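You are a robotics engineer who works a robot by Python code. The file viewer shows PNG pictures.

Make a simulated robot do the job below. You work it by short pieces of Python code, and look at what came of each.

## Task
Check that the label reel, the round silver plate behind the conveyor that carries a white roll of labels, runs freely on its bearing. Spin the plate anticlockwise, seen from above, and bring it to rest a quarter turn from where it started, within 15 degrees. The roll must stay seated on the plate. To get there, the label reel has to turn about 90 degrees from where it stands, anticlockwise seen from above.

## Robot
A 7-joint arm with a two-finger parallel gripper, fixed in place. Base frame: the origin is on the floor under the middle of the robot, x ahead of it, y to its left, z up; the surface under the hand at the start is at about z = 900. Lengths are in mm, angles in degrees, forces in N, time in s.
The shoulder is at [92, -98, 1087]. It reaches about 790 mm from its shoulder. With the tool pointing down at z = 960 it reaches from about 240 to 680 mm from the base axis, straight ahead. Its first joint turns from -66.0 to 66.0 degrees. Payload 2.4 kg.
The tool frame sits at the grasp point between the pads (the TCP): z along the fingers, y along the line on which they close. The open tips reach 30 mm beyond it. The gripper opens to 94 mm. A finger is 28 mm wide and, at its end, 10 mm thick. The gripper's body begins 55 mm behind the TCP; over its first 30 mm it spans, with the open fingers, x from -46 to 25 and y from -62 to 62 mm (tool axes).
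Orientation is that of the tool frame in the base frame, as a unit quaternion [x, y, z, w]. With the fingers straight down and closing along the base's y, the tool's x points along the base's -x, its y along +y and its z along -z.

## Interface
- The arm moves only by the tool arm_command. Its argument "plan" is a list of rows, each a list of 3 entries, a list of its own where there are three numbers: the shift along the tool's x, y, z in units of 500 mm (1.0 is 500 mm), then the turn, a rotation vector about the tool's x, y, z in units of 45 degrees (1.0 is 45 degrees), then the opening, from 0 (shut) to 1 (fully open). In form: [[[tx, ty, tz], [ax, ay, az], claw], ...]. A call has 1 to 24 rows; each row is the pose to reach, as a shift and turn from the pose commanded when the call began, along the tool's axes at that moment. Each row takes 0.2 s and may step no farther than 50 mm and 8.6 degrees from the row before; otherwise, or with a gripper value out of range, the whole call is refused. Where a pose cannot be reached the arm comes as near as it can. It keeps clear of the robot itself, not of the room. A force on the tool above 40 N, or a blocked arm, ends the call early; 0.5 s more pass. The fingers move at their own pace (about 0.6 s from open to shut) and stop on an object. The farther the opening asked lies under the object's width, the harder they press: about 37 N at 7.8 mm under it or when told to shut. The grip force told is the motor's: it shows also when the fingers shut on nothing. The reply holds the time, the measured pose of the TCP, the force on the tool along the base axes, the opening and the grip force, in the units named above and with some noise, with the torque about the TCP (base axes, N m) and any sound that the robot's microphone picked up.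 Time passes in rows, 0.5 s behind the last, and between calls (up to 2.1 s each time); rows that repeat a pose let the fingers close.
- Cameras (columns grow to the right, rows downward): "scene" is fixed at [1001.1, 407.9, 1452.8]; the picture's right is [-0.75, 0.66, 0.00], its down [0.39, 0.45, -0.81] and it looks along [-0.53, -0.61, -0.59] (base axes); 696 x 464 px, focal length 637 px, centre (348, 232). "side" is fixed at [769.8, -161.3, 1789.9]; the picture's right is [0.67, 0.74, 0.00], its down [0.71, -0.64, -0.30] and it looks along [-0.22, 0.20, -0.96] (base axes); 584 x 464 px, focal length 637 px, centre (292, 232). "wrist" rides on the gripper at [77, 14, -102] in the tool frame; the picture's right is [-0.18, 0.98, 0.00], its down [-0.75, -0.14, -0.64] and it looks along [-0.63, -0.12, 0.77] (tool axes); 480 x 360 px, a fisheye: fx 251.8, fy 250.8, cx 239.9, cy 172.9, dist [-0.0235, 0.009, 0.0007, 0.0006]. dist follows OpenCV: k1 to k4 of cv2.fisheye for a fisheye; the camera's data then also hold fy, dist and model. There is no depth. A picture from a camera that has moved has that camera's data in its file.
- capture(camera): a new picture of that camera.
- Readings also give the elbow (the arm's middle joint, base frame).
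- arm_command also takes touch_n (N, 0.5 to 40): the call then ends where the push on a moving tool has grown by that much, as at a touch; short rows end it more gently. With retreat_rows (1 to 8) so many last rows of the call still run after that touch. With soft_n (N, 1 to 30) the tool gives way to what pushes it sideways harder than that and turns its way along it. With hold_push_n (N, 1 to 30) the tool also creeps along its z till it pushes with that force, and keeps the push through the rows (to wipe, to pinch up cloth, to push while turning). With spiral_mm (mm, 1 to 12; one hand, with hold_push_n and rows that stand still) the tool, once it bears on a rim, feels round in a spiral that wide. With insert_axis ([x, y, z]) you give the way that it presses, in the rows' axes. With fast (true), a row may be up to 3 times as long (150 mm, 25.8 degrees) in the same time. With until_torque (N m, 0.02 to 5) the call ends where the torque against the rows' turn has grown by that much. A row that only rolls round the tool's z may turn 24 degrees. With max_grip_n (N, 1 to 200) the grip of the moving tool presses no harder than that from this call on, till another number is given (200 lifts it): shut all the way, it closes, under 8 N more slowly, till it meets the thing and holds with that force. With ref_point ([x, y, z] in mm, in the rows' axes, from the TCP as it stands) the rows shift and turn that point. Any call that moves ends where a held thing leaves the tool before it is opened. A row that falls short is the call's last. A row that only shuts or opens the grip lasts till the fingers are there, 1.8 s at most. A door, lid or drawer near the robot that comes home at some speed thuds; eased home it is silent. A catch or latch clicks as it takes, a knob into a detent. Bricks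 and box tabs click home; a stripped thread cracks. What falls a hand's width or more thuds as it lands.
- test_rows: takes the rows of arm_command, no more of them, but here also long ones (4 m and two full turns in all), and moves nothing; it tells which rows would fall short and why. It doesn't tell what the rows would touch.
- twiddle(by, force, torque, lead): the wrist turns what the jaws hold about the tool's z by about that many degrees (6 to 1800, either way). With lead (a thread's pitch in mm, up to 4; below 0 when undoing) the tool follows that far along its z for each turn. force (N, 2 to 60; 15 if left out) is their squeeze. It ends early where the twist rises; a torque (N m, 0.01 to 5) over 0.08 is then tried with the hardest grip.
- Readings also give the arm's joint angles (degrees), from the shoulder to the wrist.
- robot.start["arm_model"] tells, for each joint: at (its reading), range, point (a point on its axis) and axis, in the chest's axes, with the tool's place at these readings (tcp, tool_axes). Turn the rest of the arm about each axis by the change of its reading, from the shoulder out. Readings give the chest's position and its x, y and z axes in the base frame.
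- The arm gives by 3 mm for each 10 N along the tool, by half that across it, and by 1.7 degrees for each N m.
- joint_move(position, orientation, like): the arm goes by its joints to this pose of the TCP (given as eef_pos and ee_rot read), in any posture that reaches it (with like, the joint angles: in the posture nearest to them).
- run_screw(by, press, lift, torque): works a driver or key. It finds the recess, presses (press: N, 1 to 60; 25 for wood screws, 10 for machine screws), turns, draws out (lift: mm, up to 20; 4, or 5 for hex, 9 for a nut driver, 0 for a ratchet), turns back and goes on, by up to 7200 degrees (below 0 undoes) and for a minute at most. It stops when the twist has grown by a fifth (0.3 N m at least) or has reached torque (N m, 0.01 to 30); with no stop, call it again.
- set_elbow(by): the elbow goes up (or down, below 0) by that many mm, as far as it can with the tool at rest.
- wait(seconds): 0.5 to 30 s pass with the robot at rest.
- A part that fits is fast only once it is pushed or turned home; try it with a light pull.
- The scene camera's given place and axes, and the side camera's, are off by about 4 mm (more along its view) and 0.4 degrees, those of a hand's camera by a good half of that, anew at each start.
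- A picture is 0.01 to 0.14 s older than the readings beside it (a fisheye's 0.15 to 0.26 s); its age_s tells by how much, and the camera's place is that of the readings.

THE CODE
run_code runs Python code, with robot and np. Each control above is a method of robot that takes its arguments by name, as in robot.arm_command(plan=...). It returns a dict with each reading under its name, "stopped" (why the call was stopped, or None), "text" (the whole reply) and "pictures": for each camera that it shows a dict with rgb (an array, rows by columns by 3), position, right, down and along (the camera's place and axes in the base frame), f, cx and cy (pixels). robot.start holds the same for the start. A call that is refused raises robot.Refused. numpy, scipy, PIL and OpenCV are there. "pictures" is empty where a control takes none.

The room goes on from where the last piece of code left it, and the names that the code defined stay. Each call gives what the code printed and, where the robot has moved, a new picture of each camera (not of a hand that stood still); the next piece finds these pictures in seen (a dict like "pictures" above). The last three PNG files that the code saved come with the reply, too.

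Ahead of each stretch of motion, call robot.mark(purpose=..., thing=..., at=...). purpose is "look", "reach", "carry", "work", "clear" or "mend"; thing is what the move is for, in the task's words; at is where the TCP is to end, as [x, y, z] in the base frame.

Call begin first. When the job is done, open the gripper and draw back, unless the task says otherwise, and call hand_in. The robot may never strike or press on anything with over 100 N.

Request:
begin()

```text
The code runs in /workdir/runs/start0.
time_s: 0.0
eef_pos: [374.2, -183.7, 1129.3]
ee_rot: [0.0, 1.0, 0.0, 0.0]
ft_force: [0.3, 0.0, -0.1]
moment: [0.03, -0.02, 0.04]
finger_gap: 94.2
gripper_force: 0.1
joint angles: [46.8, -30.0, 2.2, 111.2, 0.0, 66.6, -16.8]
elbow: [127.9, -110.7, 1410.6]
chest position: [0.1, -0.3, 1120.8]
chest axes: [[1.0, 0.0, 0.0], [0.0, 1.0, 0.0], [0.0, 0.0, 1.0]]
at 0 s; pictures: scene, wrist, side
```

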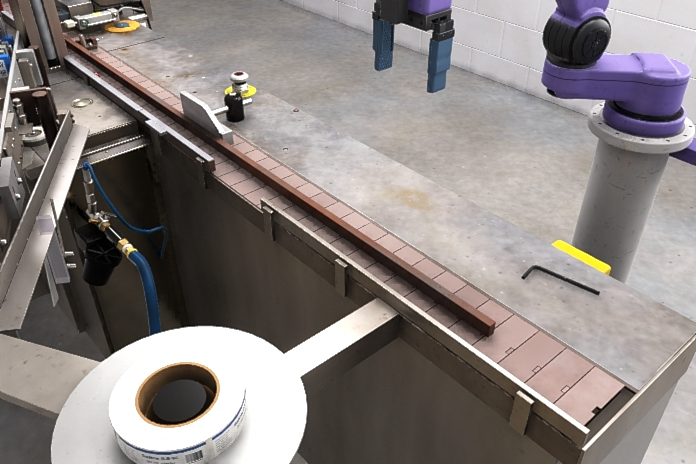

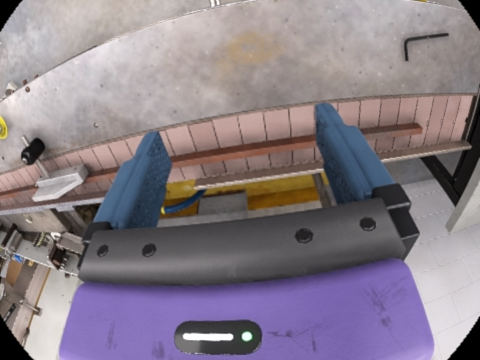

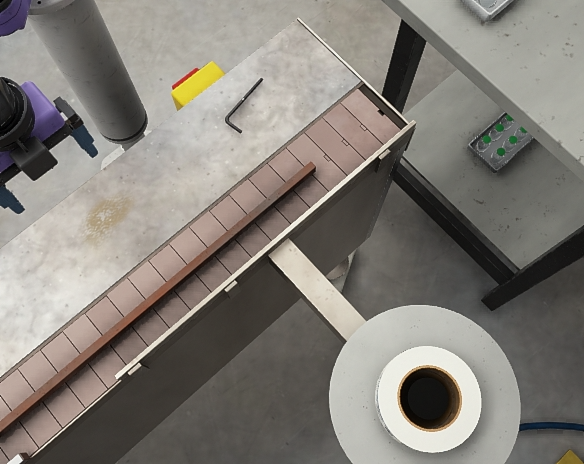

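```python
from PIL import Image
import cv2
s=robot.start
print({k:v for k,v in s.items() if k!='pictures'})
for k,p in s['pictures'].items():
    print(k,{a:b for a,b in p.items() if a!='rgb'})
P0=s['pictures']
Image.fromarray(P0['scene']['rgb'][280:464,20:420]).resize((1600,736),Image.LANCZOS).save('a.png')
Image.fromarray(P0['side']['rgb'][230:464,250:560]).resize((1240,936),Image.LANCZOS).save('b.png')
```

```text
{'stopped': None, 'text': 'time_s: 0.0\neef_pos: [374.2, -183.7, 1129.3]\nee_rot: [0.0, 1.0, 0.0, 0.0]\nft_force: [0.3, 0.0, -0.1]\nmoment: [0.03, -0.02, 0.04]\nfinger_gap: 94.2\ngripper_force: 0.1\njoint angles: [46.8, -30.0, 2.2, 111.2, 0.0, 66.6, -16.8]\nelbow: [127.9, -110.7, 1410.6]\nchest position: [0.1, -0.3, 1120.8]\nchest axes: [[1.0, 0.0, 0.0], [0.0, 1.0, 0.0], [0.0, 0.0, 1.0]]', 'time_s': 0.0, 'eef_pos': [374.2, -183.7, 1129.3], 'ee_rot': [0.0, 1.0, 0.0, 0.0], 'ft_force': [0.3, 0.0, -0.1], 'moment': [0.03, -0.02, 0.04], 'finger_gap': 94.2, 'gripper_force': 0.1, 'joint angles': [46.8, -30.0, 2.2, 111.2, 0.0, 66.6, -16.8], 'elbow': [127.9, -110.7, 1410.6], 'chest position': [0.1, -0.3, 1120.8], 'chest axes': [[1.0, 0.0, 0.0], [0.0, 1.0, 0.0], [0.0, 0.0, 1.0]], 'arm_model': {'at': [46.83, -30.02, 2.21, 111.23, -0.01, 66.56, -16.82], 'range': [[-64.0, 64.0], [-129.0, 129.0], [-84.0, 118.0], [2.0, 147.0], [-164.0, 164.0], [-115.0, 115.0], [-172.0, 172.0]], 'point': [[0.0, 0.0, -113.0], [91.7, -97.7, -33.0], [91.7, -97.7, 0.0], [127.8, -108.7, 290.0], [213.4, -134.5, 280.1], [373.9, -183.1, 207.4], [373.9, -183.1, 144.4]], 'axis': [[0.0, 0.0, -1.0], [0.0, 0.0, -1.0], [0.2893, 0.9572, 0.0], [0.2893, 0.9572, 0.0], [0.8783, -0.2654, -0.3978], [0.2893, 0.9572, -0.0001], [0.0, -0.0001, -1.0]], 'slides': [False, False, False, False, False, False, False], 'tcp':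 [374.0, -183.1, 9.4], 'tool_axes': [[-1.0, -0.0001, 0.0], [-0.0001, 1.0, -0.0001], [0.0, -0.0001, -1.0]]}}
scene {'position': array([1001.1,  407.9, 1452.8]), 'right': array([-0.7533,  0.6577,  0.    ]), 'down': array([ 0.3896,  0.4462, -0.8056]), 'along': array([-0.5299, -0.6069, -0.5924]), 'f': 637.4, 'cx': 348.0, 'cy': 232.0, 'age_s': 0.037}
wrist {'position': array([ 297.8, -168.4, 1230.6]), 'right': array([ 1.844e-01,  9.828e-01, -6.000e-04]), 'down': array([ 0.7542, -0.1411,  0.6413]), 'along': array([ 0.6302, -0.1187, -0.7673]), 'f': 251.8, 'cx': 239.9, 'cy': 172.9, 'fy': 250.8, 'dist': array([-0.0235,  0.009 ,  0.0007,  0.0006]), 'model': 'fisheye', 'age_s': 0.233}
side {'position': array([ 769.8, -161.3, 1789.9]), 'right': array([0.6681, 0.7441, 0.    ]), 'down': array([ 0.7106, -0.6381, -0.2964]), 'along': array([-0.2206,  0.198 , -0.9551]), 'f': 637.4, 'cx': 292.0, 'cy': 232.0, 'age_s': 0.065}
at 0 s; pictures: a.png, b.png
```

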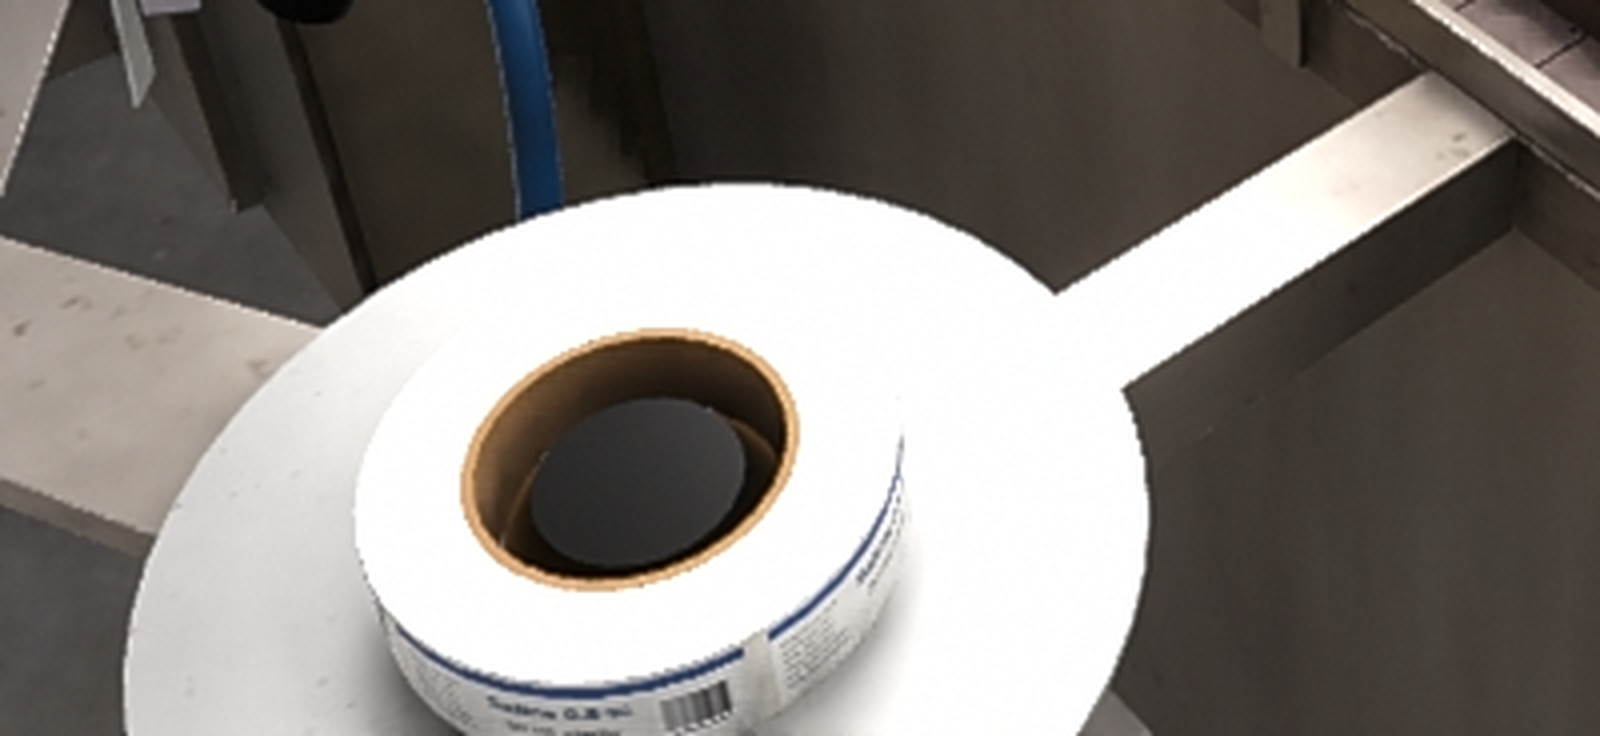

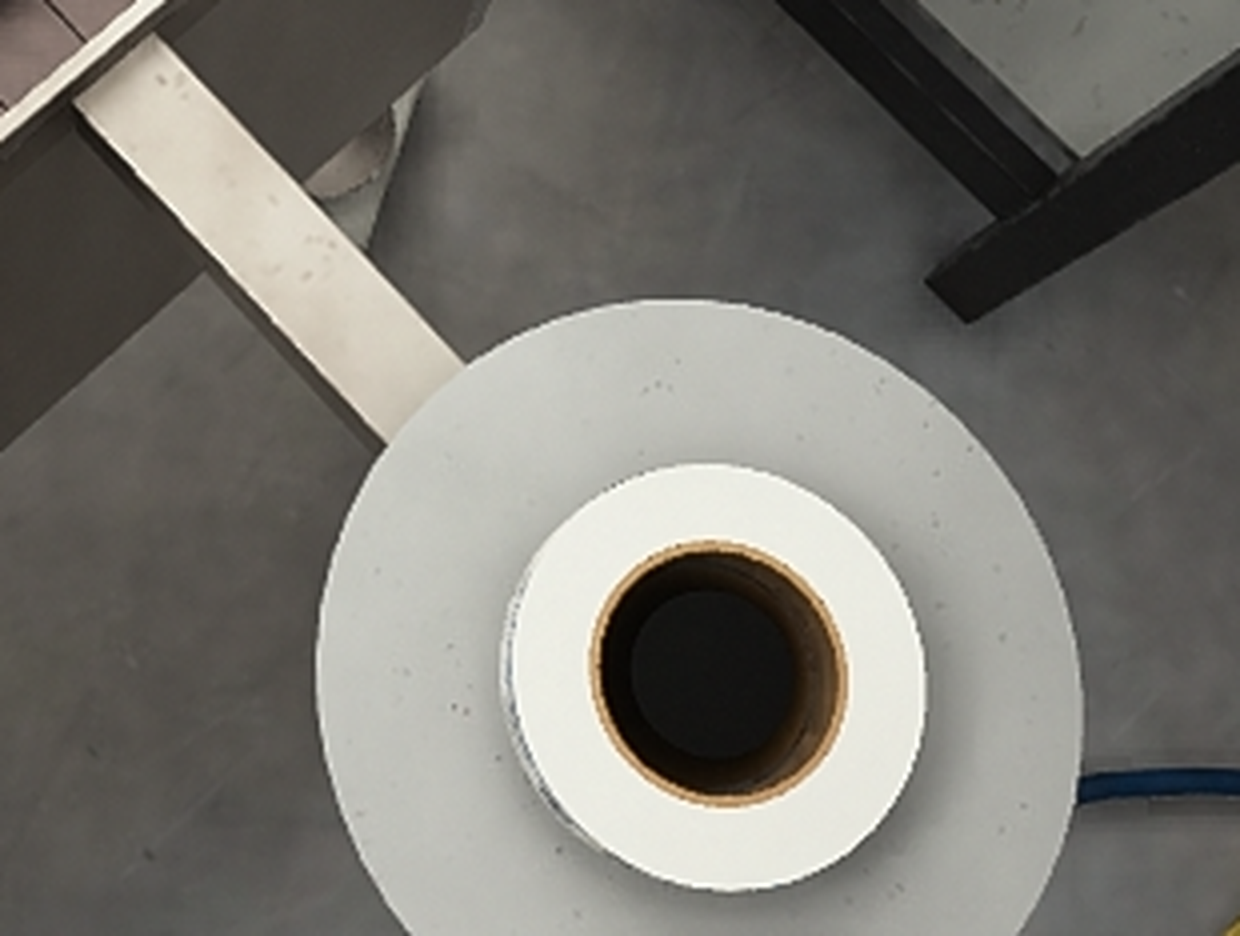

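```python
from scipy.optimize import least_squares
from scipy.ndimage import map_coordinates, gaussian_filter
def ray(p,u,v):
    u=np.asarray(u,float);v=np.asarray(v,float)
    if p.get('model')=='fisheye':
        K=np.array([[p['f'],0,p['cx']],[0,p['fy'],p['cy']],[0,0,1]])
        n=cv2.fisheye.undistortPoints(np.stack([u.ravel(),v.ravel()],-1).reshape(-1,1,2),K,np.array(p['dist'])).reshape(u.shape+(2,))
        x,y=n[...,0],n[...,1]
    else:
        x=(u-p['cx'])/p['f'];y=(v-p['cy'])/p['f']
    return x[...,None]*p['right']+y[...,None]*p['down']+p['along']
def onz(p,u,v,z):
    d=ray(p,u,v);return p['position']+d*((z-p['position'][2])/d[...,2])[...,None]
def proj(p,X):
    d=np.asarray(X,float)-p['position']
    c=np.stack([d@p['right'],d@p['down'],d@p['along']],-1)
    if p.get('model')=='fisheye':
        r=np.hypot(c[...,0],c[...,1]);th=np.arctan2(r,c[...,2]);k=p['dist']
        td=th*(1+k[0]*th**2+k[1]*th**4+k[2]*th**6+k[3]*th**8)
        return np.stack([p['cx']+p['f']*td*c[...,0]/r,p['cy']+p['fy']*td*c[...,1]/r],-1)
    return np.stack([p['cx']+p['f']*c[...,0]/c[...,2],p['cy']+p['f']*c[...,1]/c[...,2]],-1)
def tri(pa,a,pb,b):
    da=ray(pa,*a);db=ray(pb,*b)
    t=np.linalg.lstsq(np.stack([da,-db],1),pb['position']-pa['position'],rcond=None)[0]
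    A=pa['position']+t[0]*da;B=pb['position']+t[1]*db
    return (A+B)/2,np.linalg.norm(A-B)
sc,sd=P0['scene'],P0['side']
A=lambda x,y:(20+x/4-.5,280+y/4-.5)
B=lambda x,y:(250+x/4-.5,230+y/4-.5)
print('core',tri(sc,A(630,459),sd,B(719,674)))
print('hub',tri(sc,A(637,481),sd,B(713,674)))
print('arm',tri(sc,A(1425,74),sd,B(76,101)),tri(sc,A(1513,135),sd,B(155,35)))
plA=[A(*q) for q in [(126,700),(150,556),(230,420),(325,329),(375,290),(520,220),(650,187),(760,182),(900,205),(1000,250),(1056,293),(1124,388),(1149,510),(1135,620),(1110,692)]]
plB=[B(*q) for q in [(410,934),(350,820),(316,670),(335,540),(388,444),(467,364),(570,315),(680,298),(800,320),(900,370),(1000,470),(1060,580),(1083,710),(1077,800),(1018,934)]]
def fit(a,b,x0):
    a=np.array(a);b=np.array(b)
    def res(x):
        Q=np.vstack([onz(sc,a[:,0],a[:,1],x[2]),onz(sd,b[:,0],b[:,1],x[2])])
        return np.hypot(Q[:,0]-x[0],Q[:,1]-x[1])-x[3]
    r=least_squares(res,x0,loss='soft_l1');return r.x,np.round(r.fun,1)
print(fit(plA,plB,[800,100,900,130]))
coA=[A(*q) for q in [(461,495),(500,400),(570,345),(660,327),(750,350),(799,420),(760,520),(680,575),(595,591),(500,565)]]
coB=[B(*q) for q in [(589,670),(625,575),(715,540),(810,580),(851,680),(815,770),(725,809),(630,765)]]
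print(fit(coA,coB,[800,100,900,40]))
```

```text
core (array([858.19756142,  -7.00345418, 958.2414683 ]), np.float64(2.4051717010295435))
hub (array([857.820793  ,  -6.87239923, 949.83160226]), np.float64(2.449013413535563))
arm (array([570.03562763, -26.76817594, 899.53518713]), np.float64(6.611510276441917)) (array([569.61747147,  11.58851276, 899.47734538]), np.float64(4.5846916552912145))
(array([857.21063137,  -6.86954224, 928.27718445, 124.93520596]), array([-0.2,  0. ,  0.1, -0.2,  0.9,  0.5,  0.4, -0.5, -1.2, -1.3, -1.4,
       -1.5, -2. , -1.3, -0.2, -0.2, -1.5,  0.6,  1.8,  1.1,  1.5,  0.9,
        1.3,  0.7,  0.7, -0.1,  0.3, -0.2,  0.3, -0.7]))
(array([857.60527161,  -6.73291605, 960.58656793,  40.6584302 ]), array([ 0.5, -0.3,  0.8, -0.8, -1.8, -1.5, -1.2, -0.3, -0.1,  0.7,  1. ,
        1.6,  1.3,  1.4,  0.1, -1.1, -0.4, -0. ]))
at 0 s; pictures: none, as the robot has not moved
```

```python
def avg(cam,n=8):
    L=[]
    for i in range(n):
        r=robot.capture(camera=cam);p=r['pictures'][cam];L.append(p['rgb'].astype(float))
    p=dict(p);p['avg']=np.mean(L,0);return p
sd0=avg('side');sc0=avg('scene')
Image.fromarray(sc0['avg'][0:110,350:480].astype(np.uint8)).resize((1040,880),Image.LANCZOS).save('a.png')
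def top(p,z,c=(857.3,-6.9),R=140,s=3):
    g=np.arange(-R,R,1/s)
    X,Y=np.meshgrid(c[0]+g,c[1]-g)
    uv=proj(p,np.stack([X,Y,np.full_like(X,z)],-1)).astype(np.float32)
    im=p['avg'] if 'avg' in p else p['rgb'].astype(float)
    return cv2.remap(im.astype(np.float32),uv[...,0],uv[...,1],cv2.INTER_CUBIC)
t=top(sd0,927).mean(2)
hp=t-gaussian_filter(t,10)
Image.fromarray(np.clip(128+hp*10,0,255).astype(np.uint8)).save('b.png')
print('brown rail end',tri(sc,(492,322),sd,(312,165)))
print('outer rail end',tri(sc,(588,431),sd,(413,123)))
print('outer rail other end',tri(sc,(262,200),sd,(117,377)))
ro=np.array([B(*q) for q in [(515,670),(580,515),(710,462),(850,520),(927,690),(870,835),(730,891),(590,835)]])
Q=onz(sd,ro[:,0],ro[:,1],959);print(np.hypot(Q[:,0]-857.6,Q[:,1]+6.8))
print(robot.capture(camera='side')['text'])
```

```text
brown rail end (array([512.39515241, 109.64773386, 919.3309224 ]), np.float64(2.486021009989072))
outer rail end (array([563.3711618 , 269.3713831 , 919.95521971]), np.float64(1.6069011637998751))
outer rail other end (array([ 563.54496071, -291.40000148,  915.01150216]), np.float64(2.447783339969976))
[64.72755831 65.23052082 66.93424092 65.97577201 65.03497784 64.59551481
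 64.28742139 64.63203185]
taken
at 0 s; pictures: a.png, b.png
```

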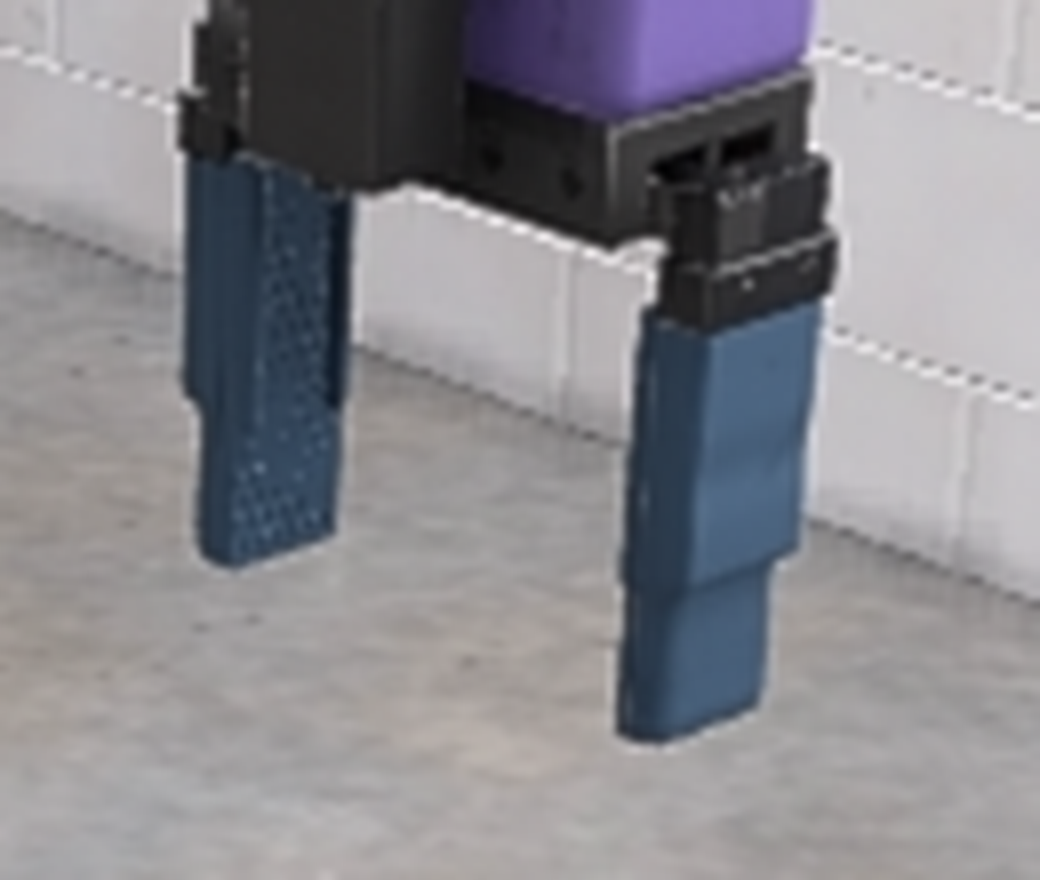

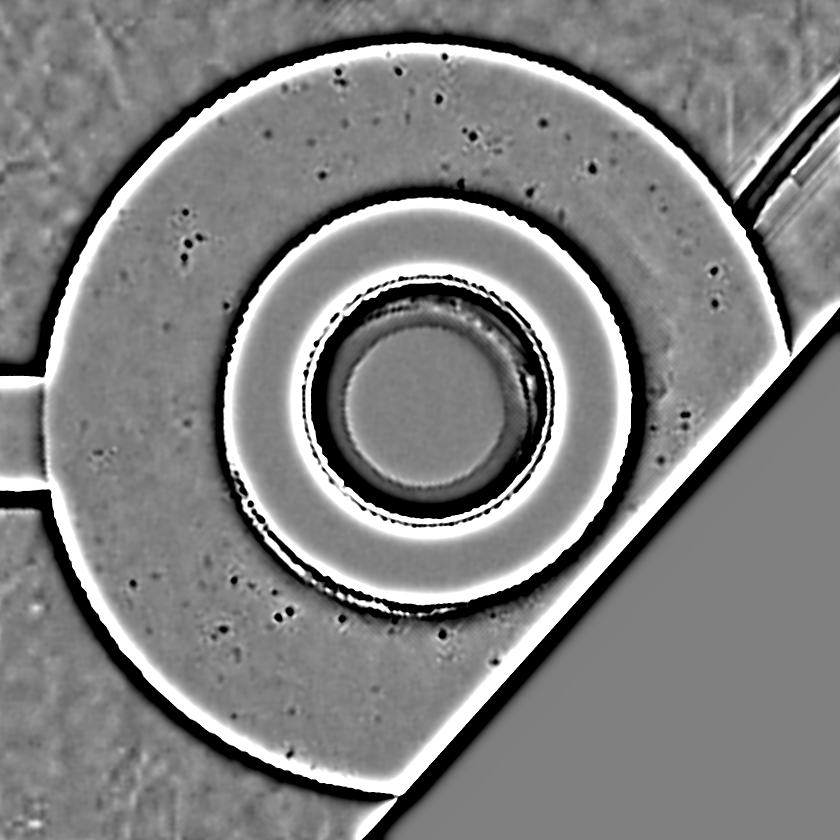

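```python
from scipy.spatial.transform import Rotation as Rot, Slerp
C=np.array([857.3,-6.9]);ZP=927.;RC=105.
R0=Rot.from_quat([0,1,0,0]);p0=np.array(s['eef_pos'])
TIP=np.array([10.,0,30])
def Rt(tilt,yaw=0): return Rot.from_euler('z',yaw,degrees=True)*Rot.from_euler('y',-tilt,degrees=True)*R0
def tcp_at(ang,z,R,r=RC):
    a=np.radians(ang);return np.array([C[0]+r*np.cos(a),C[1]+r*np.sin(a),z])-R.apply(TIP)
def row(pc,Rc,p,R,g):
    return [(Rc.inv().apply(p-pc)/500).tolist(),(np.degrees((Rc.inv()*R).as_rotvec())/45).tolist(),float(g)]
for tilt in (30,35,40):
    R=Rt(tilt)
    print(tilt,R.apply([0,0,1]),tcp_at(180,ZP,R),'cam',tcp_at(180,ZP,R)+R.apply([77,14,-102]))
    pts=[tcp_at(135,ZP+25,R)]+[tcp_at(a,ZP-5,R) for a in range(135,241,15)]+[tcp_at(225,ZP+50,R)]
    print(robot.test_rows(plan=[row(p0,R0,q,R,0) for q in pts])['text'])
im=cv2.resize(sc0['avg'][0:110,350:480].astype(np.uint8),(1040,880),interpolation=cv2.INTER_CUBIC)
for x in(-10,10):
    for y in(-57,-47,47,57):
        u,v=proj(sc,p0+R0.apply([x,y,30]));cv2.circle(im,(int((u-350+.5)*8),int((v+.5)*8)),4,(255,0,0),-1)
Image.fromarray(im).save('a.png')
im=cv2.resize(sd0['avg'][100:230,0:130].astype(np.uint8),(1040,1040),interpolation=cv2.INTER_CUBIC)
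for x in(-10,10):
    for y in(-57,-47,47,57):
        u,v=proj(sd,p0+R0.apply([x,y,30]));cv2.circle(im,(int((u+.5)*8),int((v-100+.5)*8)),4,(255,0,0),-1)
Image.fromarray(im).save('b.png')
```

```text
30 [ 0.5        0.        -0.8660254] [745.96025404  -6.9        957.98076211] cam [ 628.27629795    7.1        1007.8153533 ]
would fall short: row 9 (row 9: the arm can't take that pose from this posture; short by 12.0 mm and 0.0 degrees; another posture of the arm reaches the last pose)
35 [ 0.57357644  0.         -0.81915204] [743.28422735  -6.9        957.31032569] cam [621.70472343   7.1        996.69844861]
every row is in reach
40 [ 0.64278761  0.         -0.76604444] [740.67681614  -6.9        956.40920939] cam [616.12705783   7.1        985.05109664]
every row is in reach
at 0 s; pictures: scene, wrist, side, a.png, b.png
```

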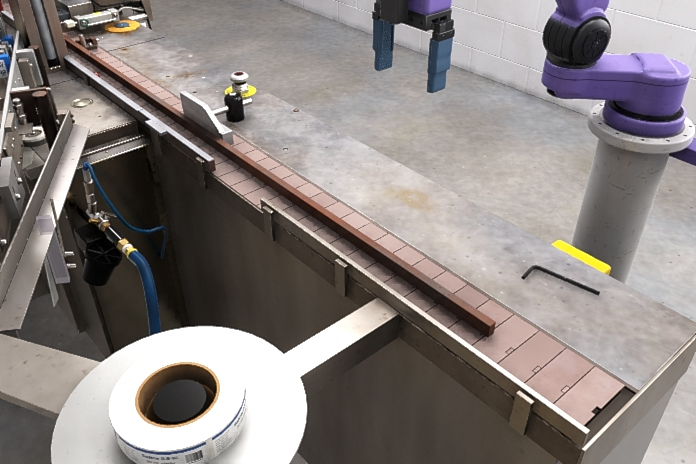

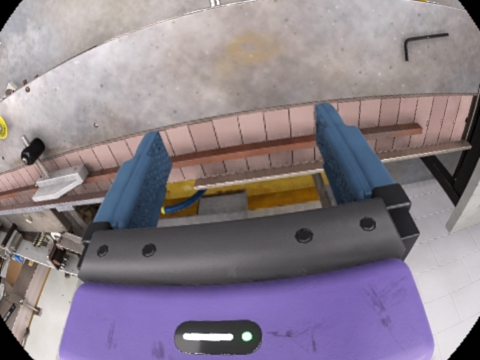

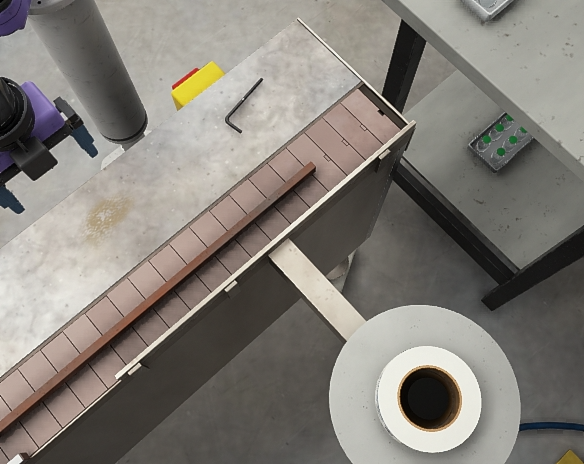

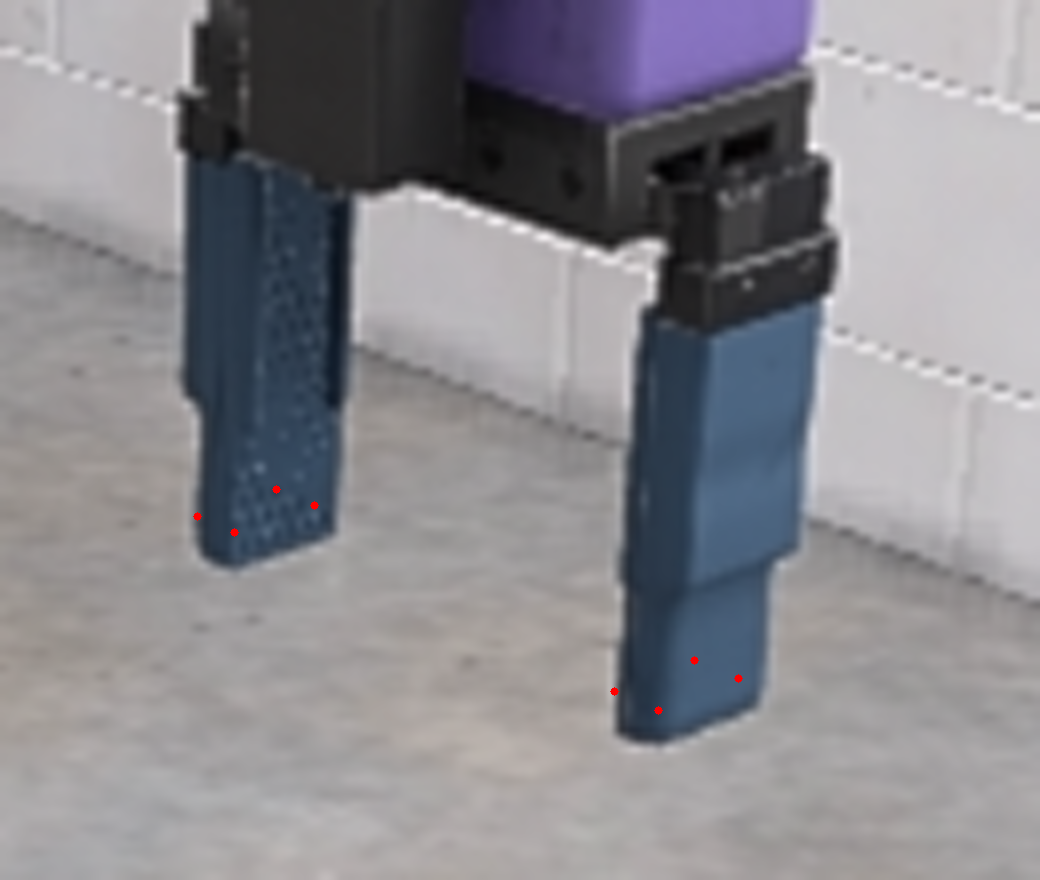

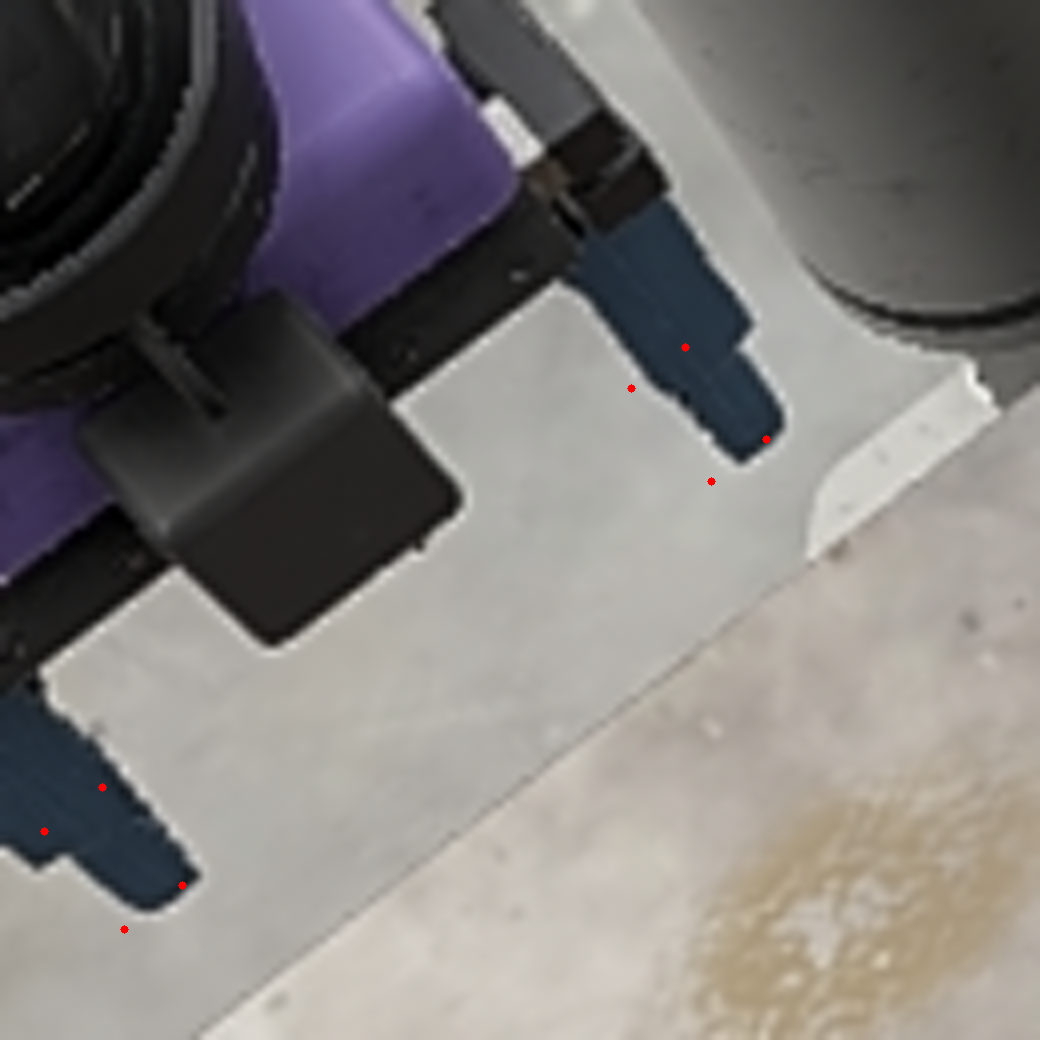

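```python
TIP=np.array([13.,0,30])
R1=Rt(38);p1=tcp_at(135,ZP+22,R1)
N=16;sl=Slerp([0,1],Rot.concatenate([R0,R1]))
ctrl=p0+(p1-p0)*np.array([.8,.8,.35])
rows=[];prev=p0;mx=0
for i in range(1,N+1):
    t=i/N;u=0.5-0.5*np.cos(np.pi*t);u=.75*u+.25*t
    q=(1-u)**2*p0+2*u*(1-u)*ctrl+u*u*p1
    mx=max(mx,np.linalg.norm(q-prev));prev=q
    rows.append(row(p0,R0,q,sl(u),max(0,1-t*1.5)))
print(mx)
if mx>49:
    N=19;rows=[];prev=p0;mx=0
    for i in range(1,N+1):
        t=i/N;u=0.5-0.5*np.cos(np.pi*t);u=.75*u+.25*t
        q=(1-u)**2*p0+2*u*(1-u)*ctrl+u*u*p1
        mx=max(mx,np.linalg.norm(q-prev));prev=q
        rows.append(row(p0,R0,q,sl(u),max(0,1-t*1.5)))
tr=robot.test_rows(plan=rows)['text'];print(mx,tr,p1)
if 'every row' in tr:
    robot.mark(purpose='reach',thing='label reel plate',at=p1.tolist())
    r=robot.arm_command(plan=rows);print(r['text'])
```

```text
48.973544700772
48.973544700772 every row is in reach [774.82808351  67.34621202 980.64392179]
time_s: 3.6
eef_pos: [775.1, 68.2, 982.1]
ee_rot: [0.002, 0.946, -0.002, 0.325]
ft_force: [-0.7, -0.3, -0.3]
moment: [0.0, 0.0, 0.01]
finger_gap: 0.3
gripper_force: 27.0
joint angles: [8.9, -18.7, 64.0, 50.3, -13.1, 28.8, 19.4]
elbow: [400.6, 28.4, 1224.0]
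joints allow a turn about the tool's z of: [170.0, -190.0]
chest position: [0.1, -0.3, 1120.8]
chest axes: [[1.0, 0.0, 0.0], [0.0, 1.0, 0.0], [0.0, 0.0, 1.0]]
at 4 s; pictures: scene, wrist, side
```

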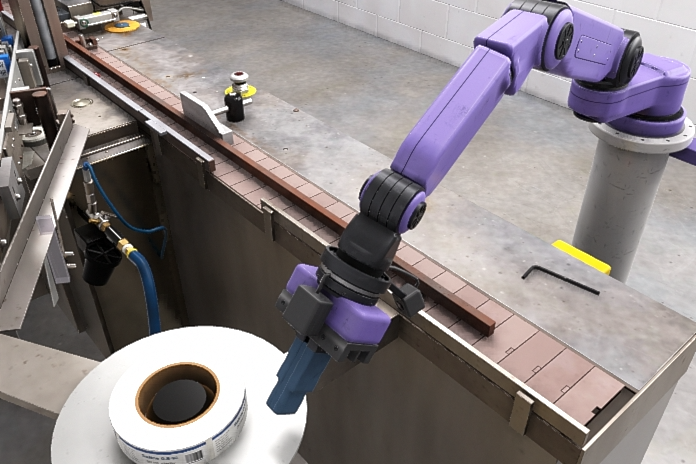

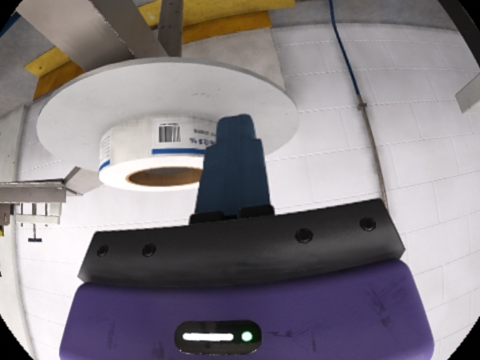

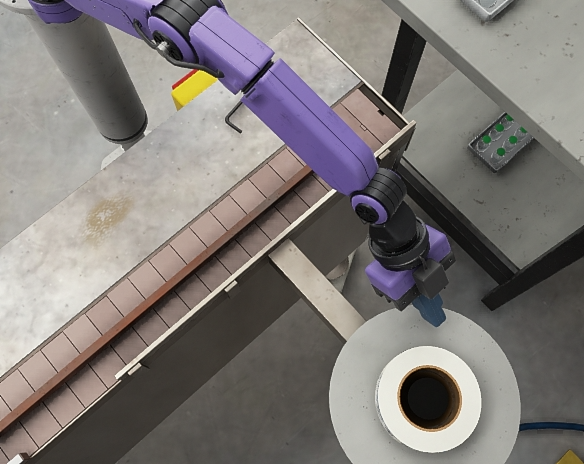

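```python
w1=avg('wrist',2);sd1=avg('side',3);sc1=avg('scene',2)
pe=np.array(r['eef_pos']);Re=Rot.from_quat(r['ee_rot'])
def overlay(p,box,k,name,pe,Re,zp=ZP):
    x0,y0,x1,y1=box
    im=p['avg'] if 'avg' in p else p['rgb']
    im=cv2.resize(im[y0:y1,x0:x1].astype(np.uint8),None,fx=k,fy=k,interpolation=cv2.INTER_CUBIC)
    def dot(X,c):
        u,v=proj(p,X);cv2.circle(im,(int((u-x0+.5)*k),int((v-y0+.5)*k)),2,c,-1)
    for a in np.radians(np.arange(0,360,5)):
        dot([C[0]+125*np.cos(a),C[1]+125*np.sin(a),zp],(255,0,0))
        dot([C[0]+65*np.cos(a),C[1]+65*np.sin(a),959],(0,200,0))
    for x in(-13,13):
        for y in(-10,10): dot(pe+Re.apply([x,y,30]),(255,128,0))
    Image.fromarray(im).save(name)
overlay(w1,(20,30,320,210),4,'a.png',pe,Re)
overlay(sd1,(320,260,530,464),5,'b.png',pe,Re)
overlay(sc1,(40,300,360,464),4,'c.png',pe,Re)
```

```text
at 4 s; pictures: a.png, b.png, c.png
```

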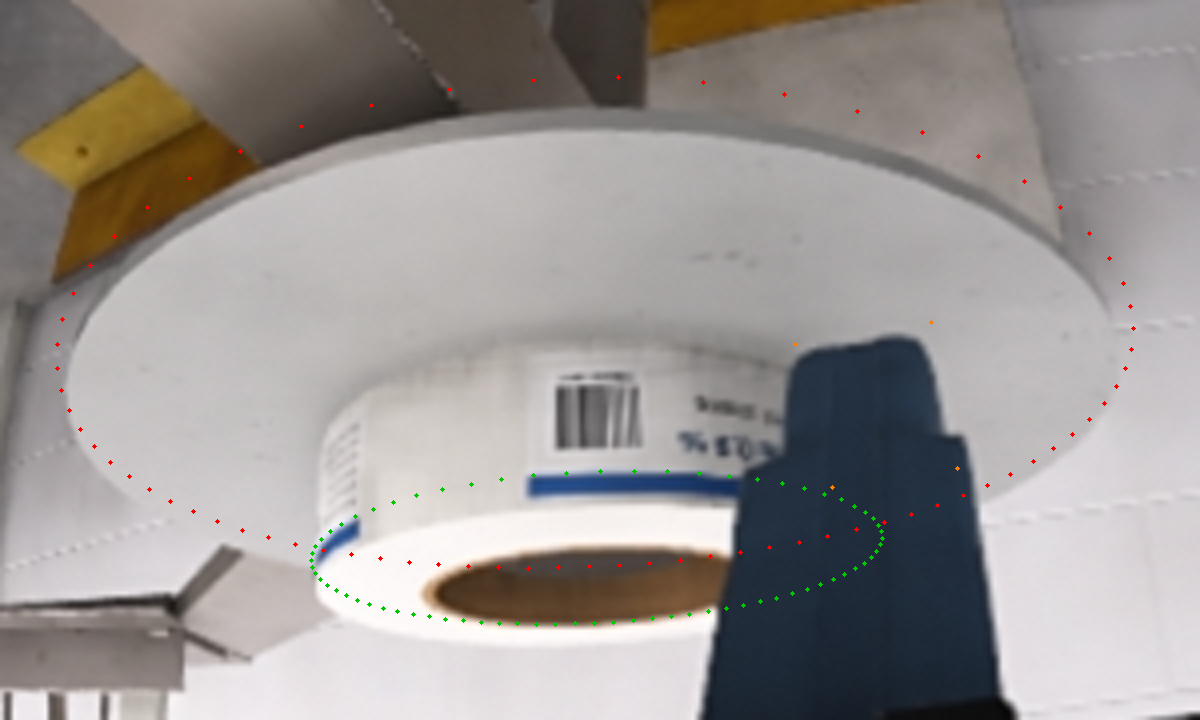

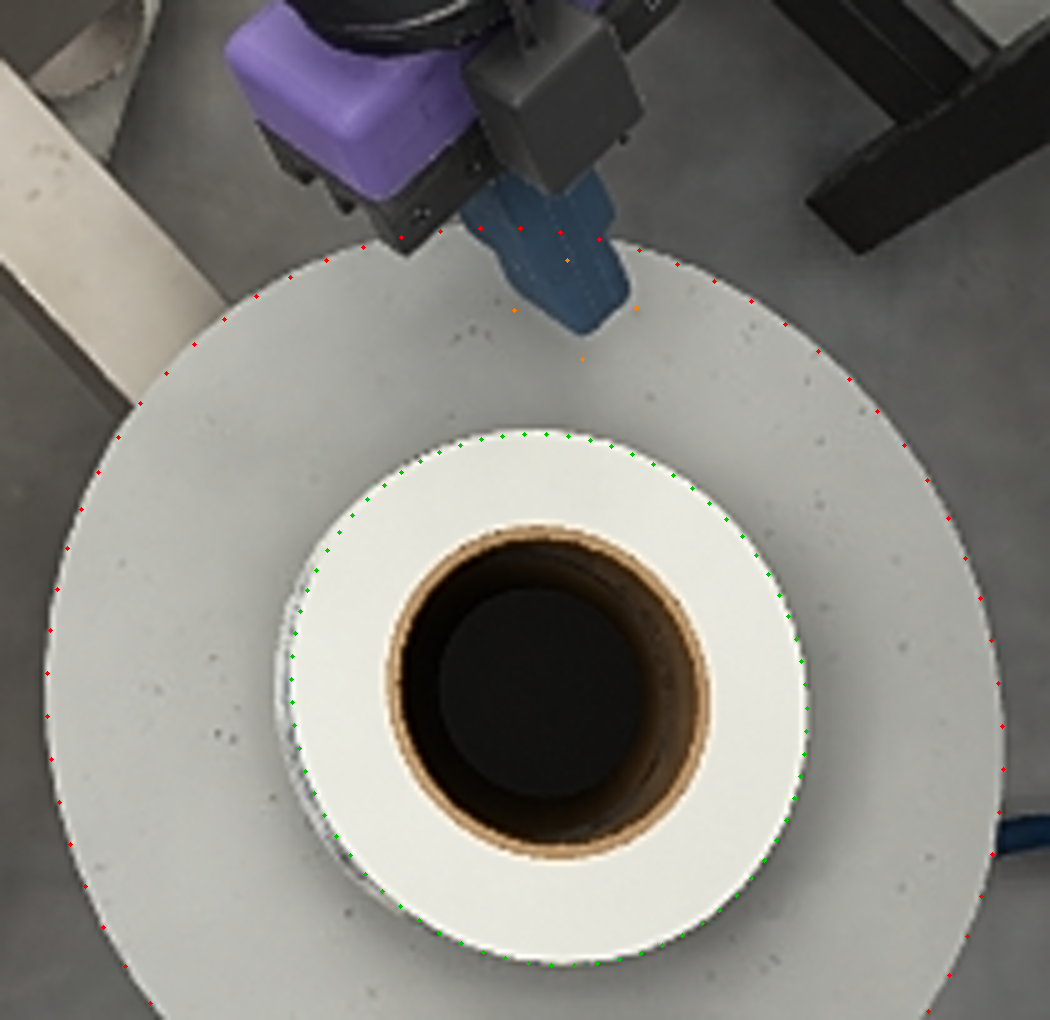

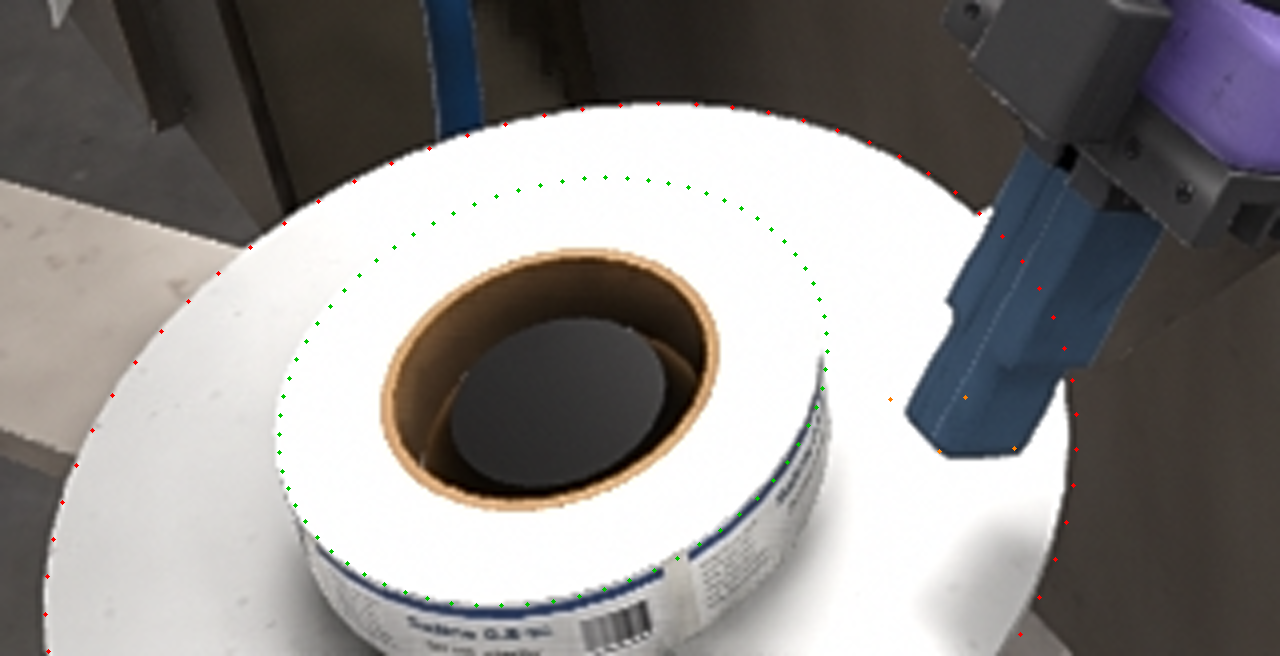

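```python
W=lambda x,y:(20+x/4-.5,30+y/4-.5)
pw=np.array([W(*q) for q in [(230,545),(150,505),(90,450),(66,385),(85,320),(150,255),(250,197),(350,160),(450,138),(600,128),(750,140),(850,161),(950,196),(1050,252),(1100,305),(1114,350),(1095,415),(1040,465),(985,498)]])
for fixR in (None,125,123):
    def res(x):
        Rr=fixR or x[3]
        a=np.radians(np.arange(0,360,.1))
        uv=proj(w1,np.stack([x[0]+Rr*np.cos(a),x[1]+Rr*np.sin(a),np.full_like(a,x[2])],-1))
        out=[]
        for q in pw:
            i=np.argmin(((uv-q)**2).sum(1));t=uv[(i+1)%len(a)]-uv[i-1];t/=np.linalg.norm(t)
            d=q-uv[i];out.append(t[0]*d[1]-t[1]*d[0])
        return np.array(out+[0.01*(x[3]-125)])
    o=least_squares(res,[860,-7,932,125],diff_step=1e-4);print(fixR,o.x,np.abs(o.fun).max())
b=np.array(plB)
for z in (927,933):
    Q=onz(sd,b[:,0],b[:,1],z);print(z,least_squares(lambda x:np.hypot(Q[:,0]-x[0],Q[:,1]-x[1])-x[2],[857,-7,125]).x)
    a=np.array(plA);Q=onz(sc,a[:,0],a[:,1],z);print(z,least_squares(lambda x:np.hypot(Q[:,0]-x[0],Q[:,1]-x[1])-x[2],[857,-7,125]).x)
print(w1['position'],pe+Re.apply([77,14,-102]))
```

```text
None [863.5896915  -11.00020824 929.68650727 124.92904977] 1.12633212757107
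125 [863.70917017 -11.0537606  929.63794797 125.        ] 1.1263284966585767
123 [860.3410247   -9.54410111 931.00693918 125.        ] 1.1263295634719719
927 [856.3773012   -6.11932    125.25947393]
927 [857.43725356  -8.52577554 124.68921118]
933 [855.77530353  -7.1983374  124.38850762]
933 [859.07661539  -3.7738649  123.26635974]
[ 653.2   83.3 1015.2] [ 651.74450717   82.90922264 1015.20681436]
at 4 s; pictures: none, as the robot has not moved
```

```python
C=np.array([859.5,-8.5]);ZP=931.
pt=tcp_at(135,ZP,R1)
dz=[4,8,11]+[11+1.2*i for i in range(1,15)]
rows=[]
for d in dz:
    q=p1.copy();q[:2]+=(pt-p1)[:2]*min(1,d/11);q[2]-=d
    rows.append(row(p1,R1,q,R1,0))
robot.mark(purpose='reach',thing='label reel plate',at=pt.tolist())
r=robot.arm_command(plan=rows,touch_n=3);print(r['text'])
pe=np.array(r['eef_pos']);Re=Rot.from_quat(r['ee_rot']);print(pe+Re.apply(TIP))
```

```text
time_s: 6.6
eef_pos: [777.2, 66.4, 962.2]
ee_rot: [0.002, 0.946, -0.002, 0.325]
ft_force: [-0.7, 0.3, 0.3]
moment: [-0.03, 0.0, -0.06]
finger_gap: 0.3
gripper_force: 27.3
joint angles: [8.6, -18.2, 66.3, 49.7, -13.5, 27.2, 19.7]
elbow: [407.7, 24.2, 1212.1]
joints allow a turn about the tool's z of: [170.0, -190.0]
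chest position: [0.1, -0.3, 1120.8]
chest axes: [[1.0, 0.0, 0.0], [0.0, 1.0, 0.0], [0.0, 0.0, 1.0]]
stopped in row 12: the force on the tool changed by as much as was asked; the commanded pose now lies on the row's line, as far along as the tool got
[785.38148536  66.27983797 930.54484468]
at 7 s; pictures: scene, wrist, side
```

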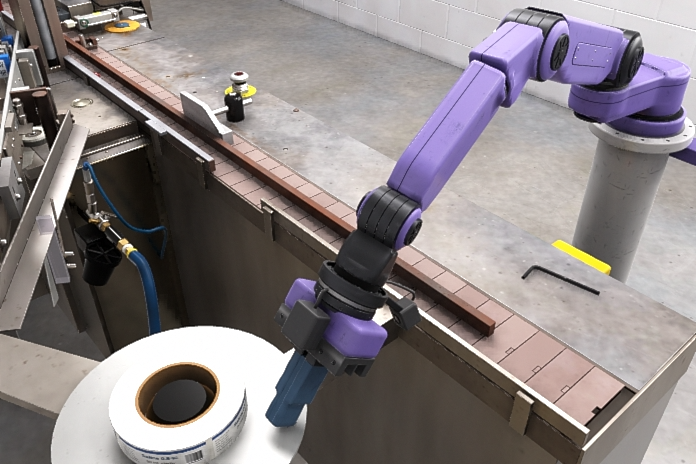

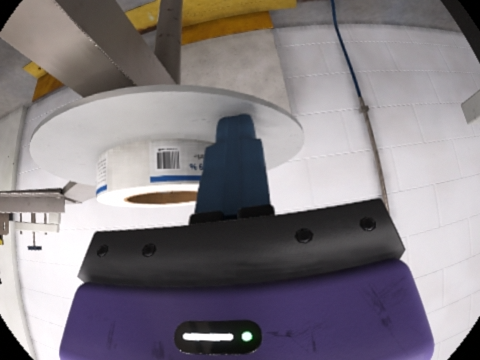

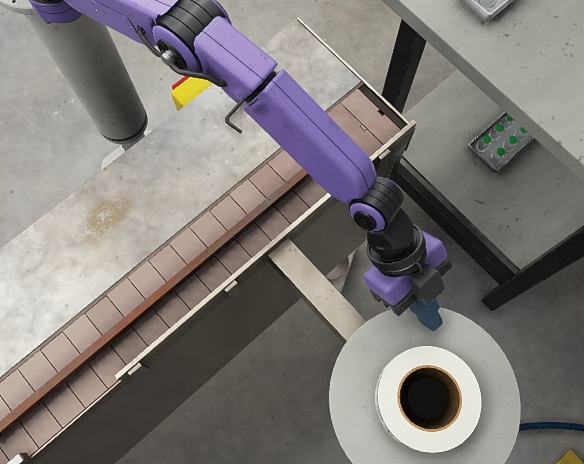

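```python
def polar(p,z=930.,c=None):
    if c is None:
        Q=onz(sd,b[:,0],b[:,1],z);c=least_squares(lambda x:np.hypot(Q[:,0]-x[0],Q[:,1]-x[1])-x[2],[857,-7,125]).x
    a,rr=np.meshgrid(np.radians(np.arange(0,360,.5)),np.arange(78,120,.7))
    uv=proj(p,np.stack([c[0]+rr*np.cos(a),c[1]+rr*np.sin(a),np.full_like(a,z)],-1))
    im=p['avg'];g=im.mean(2)
    ok=((im.max(2)-im.min(2))<18)&(g>120)&(g<210)
    ok=cv2.erode(ok.astype(np.uint8),np.ones((5,5)),borderValue=0)
    from scipy.ndimage import median_filter
    hp=np.clip(g-median_filter(g,7),-15,3)
    m=map_coordinates(ok.astype(float),[uv[...,1],uv[...,0]],order=1)>.99
    return map_coordinates(hp,[uv[...,1],uv[...,0]],order=1)*m,m
def turn(p):
    a,ma=polar(sd0);c,mc=polar(p);S=[]
    for k in range(720):
        a2=np.roll(a,k,1);m=np.roll(ma,k,1)&mc
        S.append(np.corrcoef(a2[m],c[m])[0,1])
    S=np.array(S);k=S.argmax();o=np.roll(S,-k)[12:-12]
    return k/2,S[k],o.max()
print('turn so far',turn(avg('side',3)))
tip=pe+Re.apply(TIP);v=tip[:2]-C;a0=np.degrees(np.arctan2(v[1],v[0]));rc=np.hypot(*v);print(a0,rc)
pend=tcp_at(a0+90,tip[2],R1,rc)
robot.mark(purpose='work',thing='label reel plate',at=pend.tolist())
Z=np.zeros(3)
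r=robot.arm_command(plan=[row(Z,R1,np.array([0,0,-d]),R1,0) for d in (1.2,2.0)]);print(r['text'])
if 3.5<r['ft_force'][2]<16 and not r['stopped']:
    ps=tcp_at(a0,tip[2],R1,rc);N=20
    rows=[row(ps,R1,tcp_at(a0+90*(.5-.5*np.cos(np.pi*i/N)),tip[2],R1,rc),R1,0) for i in range(1,N+1)]
    r=robot.arm_command(plan=rows);print(r['text'])
    sd2=avg('side',5);print('turn',turn(sd2))
```

```text
turn so far (np.float64(0.0), np.float64(0.895815774389528), np.float64(0.04663808907246173))
134.7455258161598 105.28807329622299
time_s: 7.1
eef_pos: [777.3, 66.5, 962.1]
ee_rot: [0.002, 0.945, -0.003, 0.327]
ft_force: [-0.3, 1.4, 3.6]
moment: [0.04, -0.05, 0.01]
finger_gap: 0.3
gripper_force: 26.6
joint angles: [8.7, -18.2, 66.2, 50.0, -13.6, 26.8, 19.8]
elbow: [407.7, 24.2, 1212.1]
joints allow a turn about the tool's z of: [170.0, -190.0]
chest position: [-0.0, -0.3, 1120.8]
chest axes: [[1.0, 0.0, 0.0001], [0.0, 1.0, 0.0], [-0.0001, 0.0, 1.0]]
time_s: 11.3
eef_pos: [776.1, -83.5, 963.2]
ee_rot: [0.001, 0.945, -0.001, 0.327]
ft_force: [-0.1, -0.5, 4.7]
moment: [0.0, -0.02, 0.02]
finger_gap: 0.3
gripper_force: 27.2
joint angles: [23.7, -20.6, 66.6, 49.3, 4.1, 26.0, -6.2]
elbow: [401.2, -67.6, 1210.5]
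joints allow a turn about the tool's z of: [190.0, -170.0]
chest position: [-0.0, -0.3, 1120.8]
chest axes: [[1.0, 0.0, 0.0001], [0.0, 1.0, 0.0], [-0.0001, 0.0, 1.0]]
turn (np.float64(86.5), np.float64(0.7688445245544459), np.float64(0.06231668525278088))
at 11 s; pictures: scene, wrist, side
```

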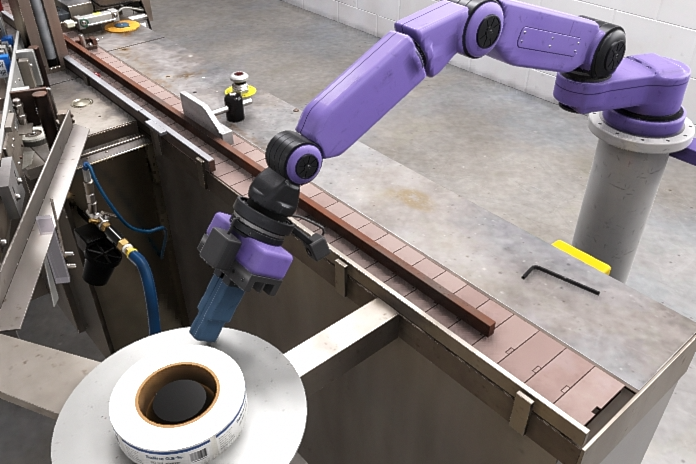

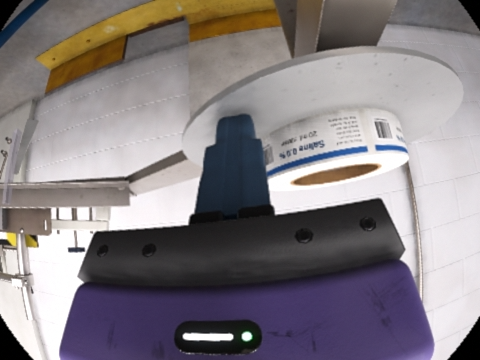

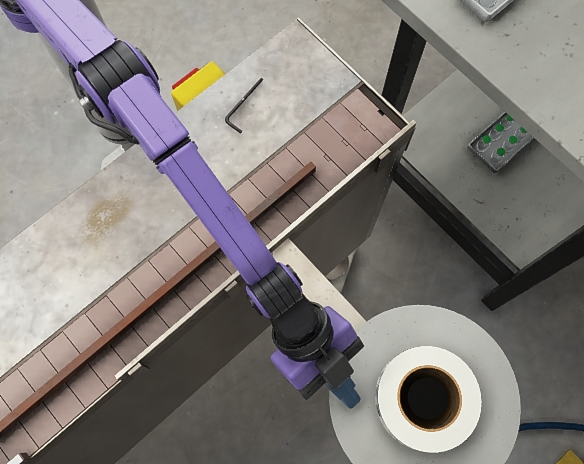

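```python
pe=np.array(r['eef_pos'])
D=[(0,0,1.5,0),(0,0,4,0),(0,0,9,0),(-2,0,19,0),(-12,0,35,0),(-32,0,56,.2),(-60,0,78,.55),(-90,0,97,.9),(-116,0,111,1),(-133,0,118,1),(-140,0,120,1)]
rows=[row(Z,R1,np.array(d[:3],float),R1,d[3]) for d in D]
tr=robot.test_rows(plan=rows)['text'];print(tr)
if 'every row' in tr:
    robot.mark(purpose='clear',thing='label reel plate',at=(pe+np.array(D[-1][:3])).tolist())
    r=robot.arm_command(plan=rows);print(r['text'])
    sd3=avg('side',5);print('turn',turn(sd3))
```

```text
every row is in reach
time_s: 14.0
eef_pos: [637.3, -82.8, 1079.2]
ee_rot: [0.001, 0.945, 0.001, 0.327]
ft_force: [-0.1, 0.8, 0.4]
moment: [-0.01, 0.03, -0.01]
finger_gap: 93.9
gripper_force: 0.0
joint angles: [33.1, -31.8, 29.0, 94.5, 2.6, 18.2, -3.4]
elbow: [275.4, -76.5, 1359.9]
joints allow a turn about the tool's z of: [210.0, -180.0]
chest position: [0.1, -0.3, 1120.8]
chest axes: [[1.0, 0.0, 0.0], [0.0, 1.0, 0.0], [0.0, 0.0, 1.0]]
turn (np.float64(87.5), np.float64(0.7967218466865678), np.float64(0.06805428829537119))
at 14 s; pictures: scene, wrist, side
```

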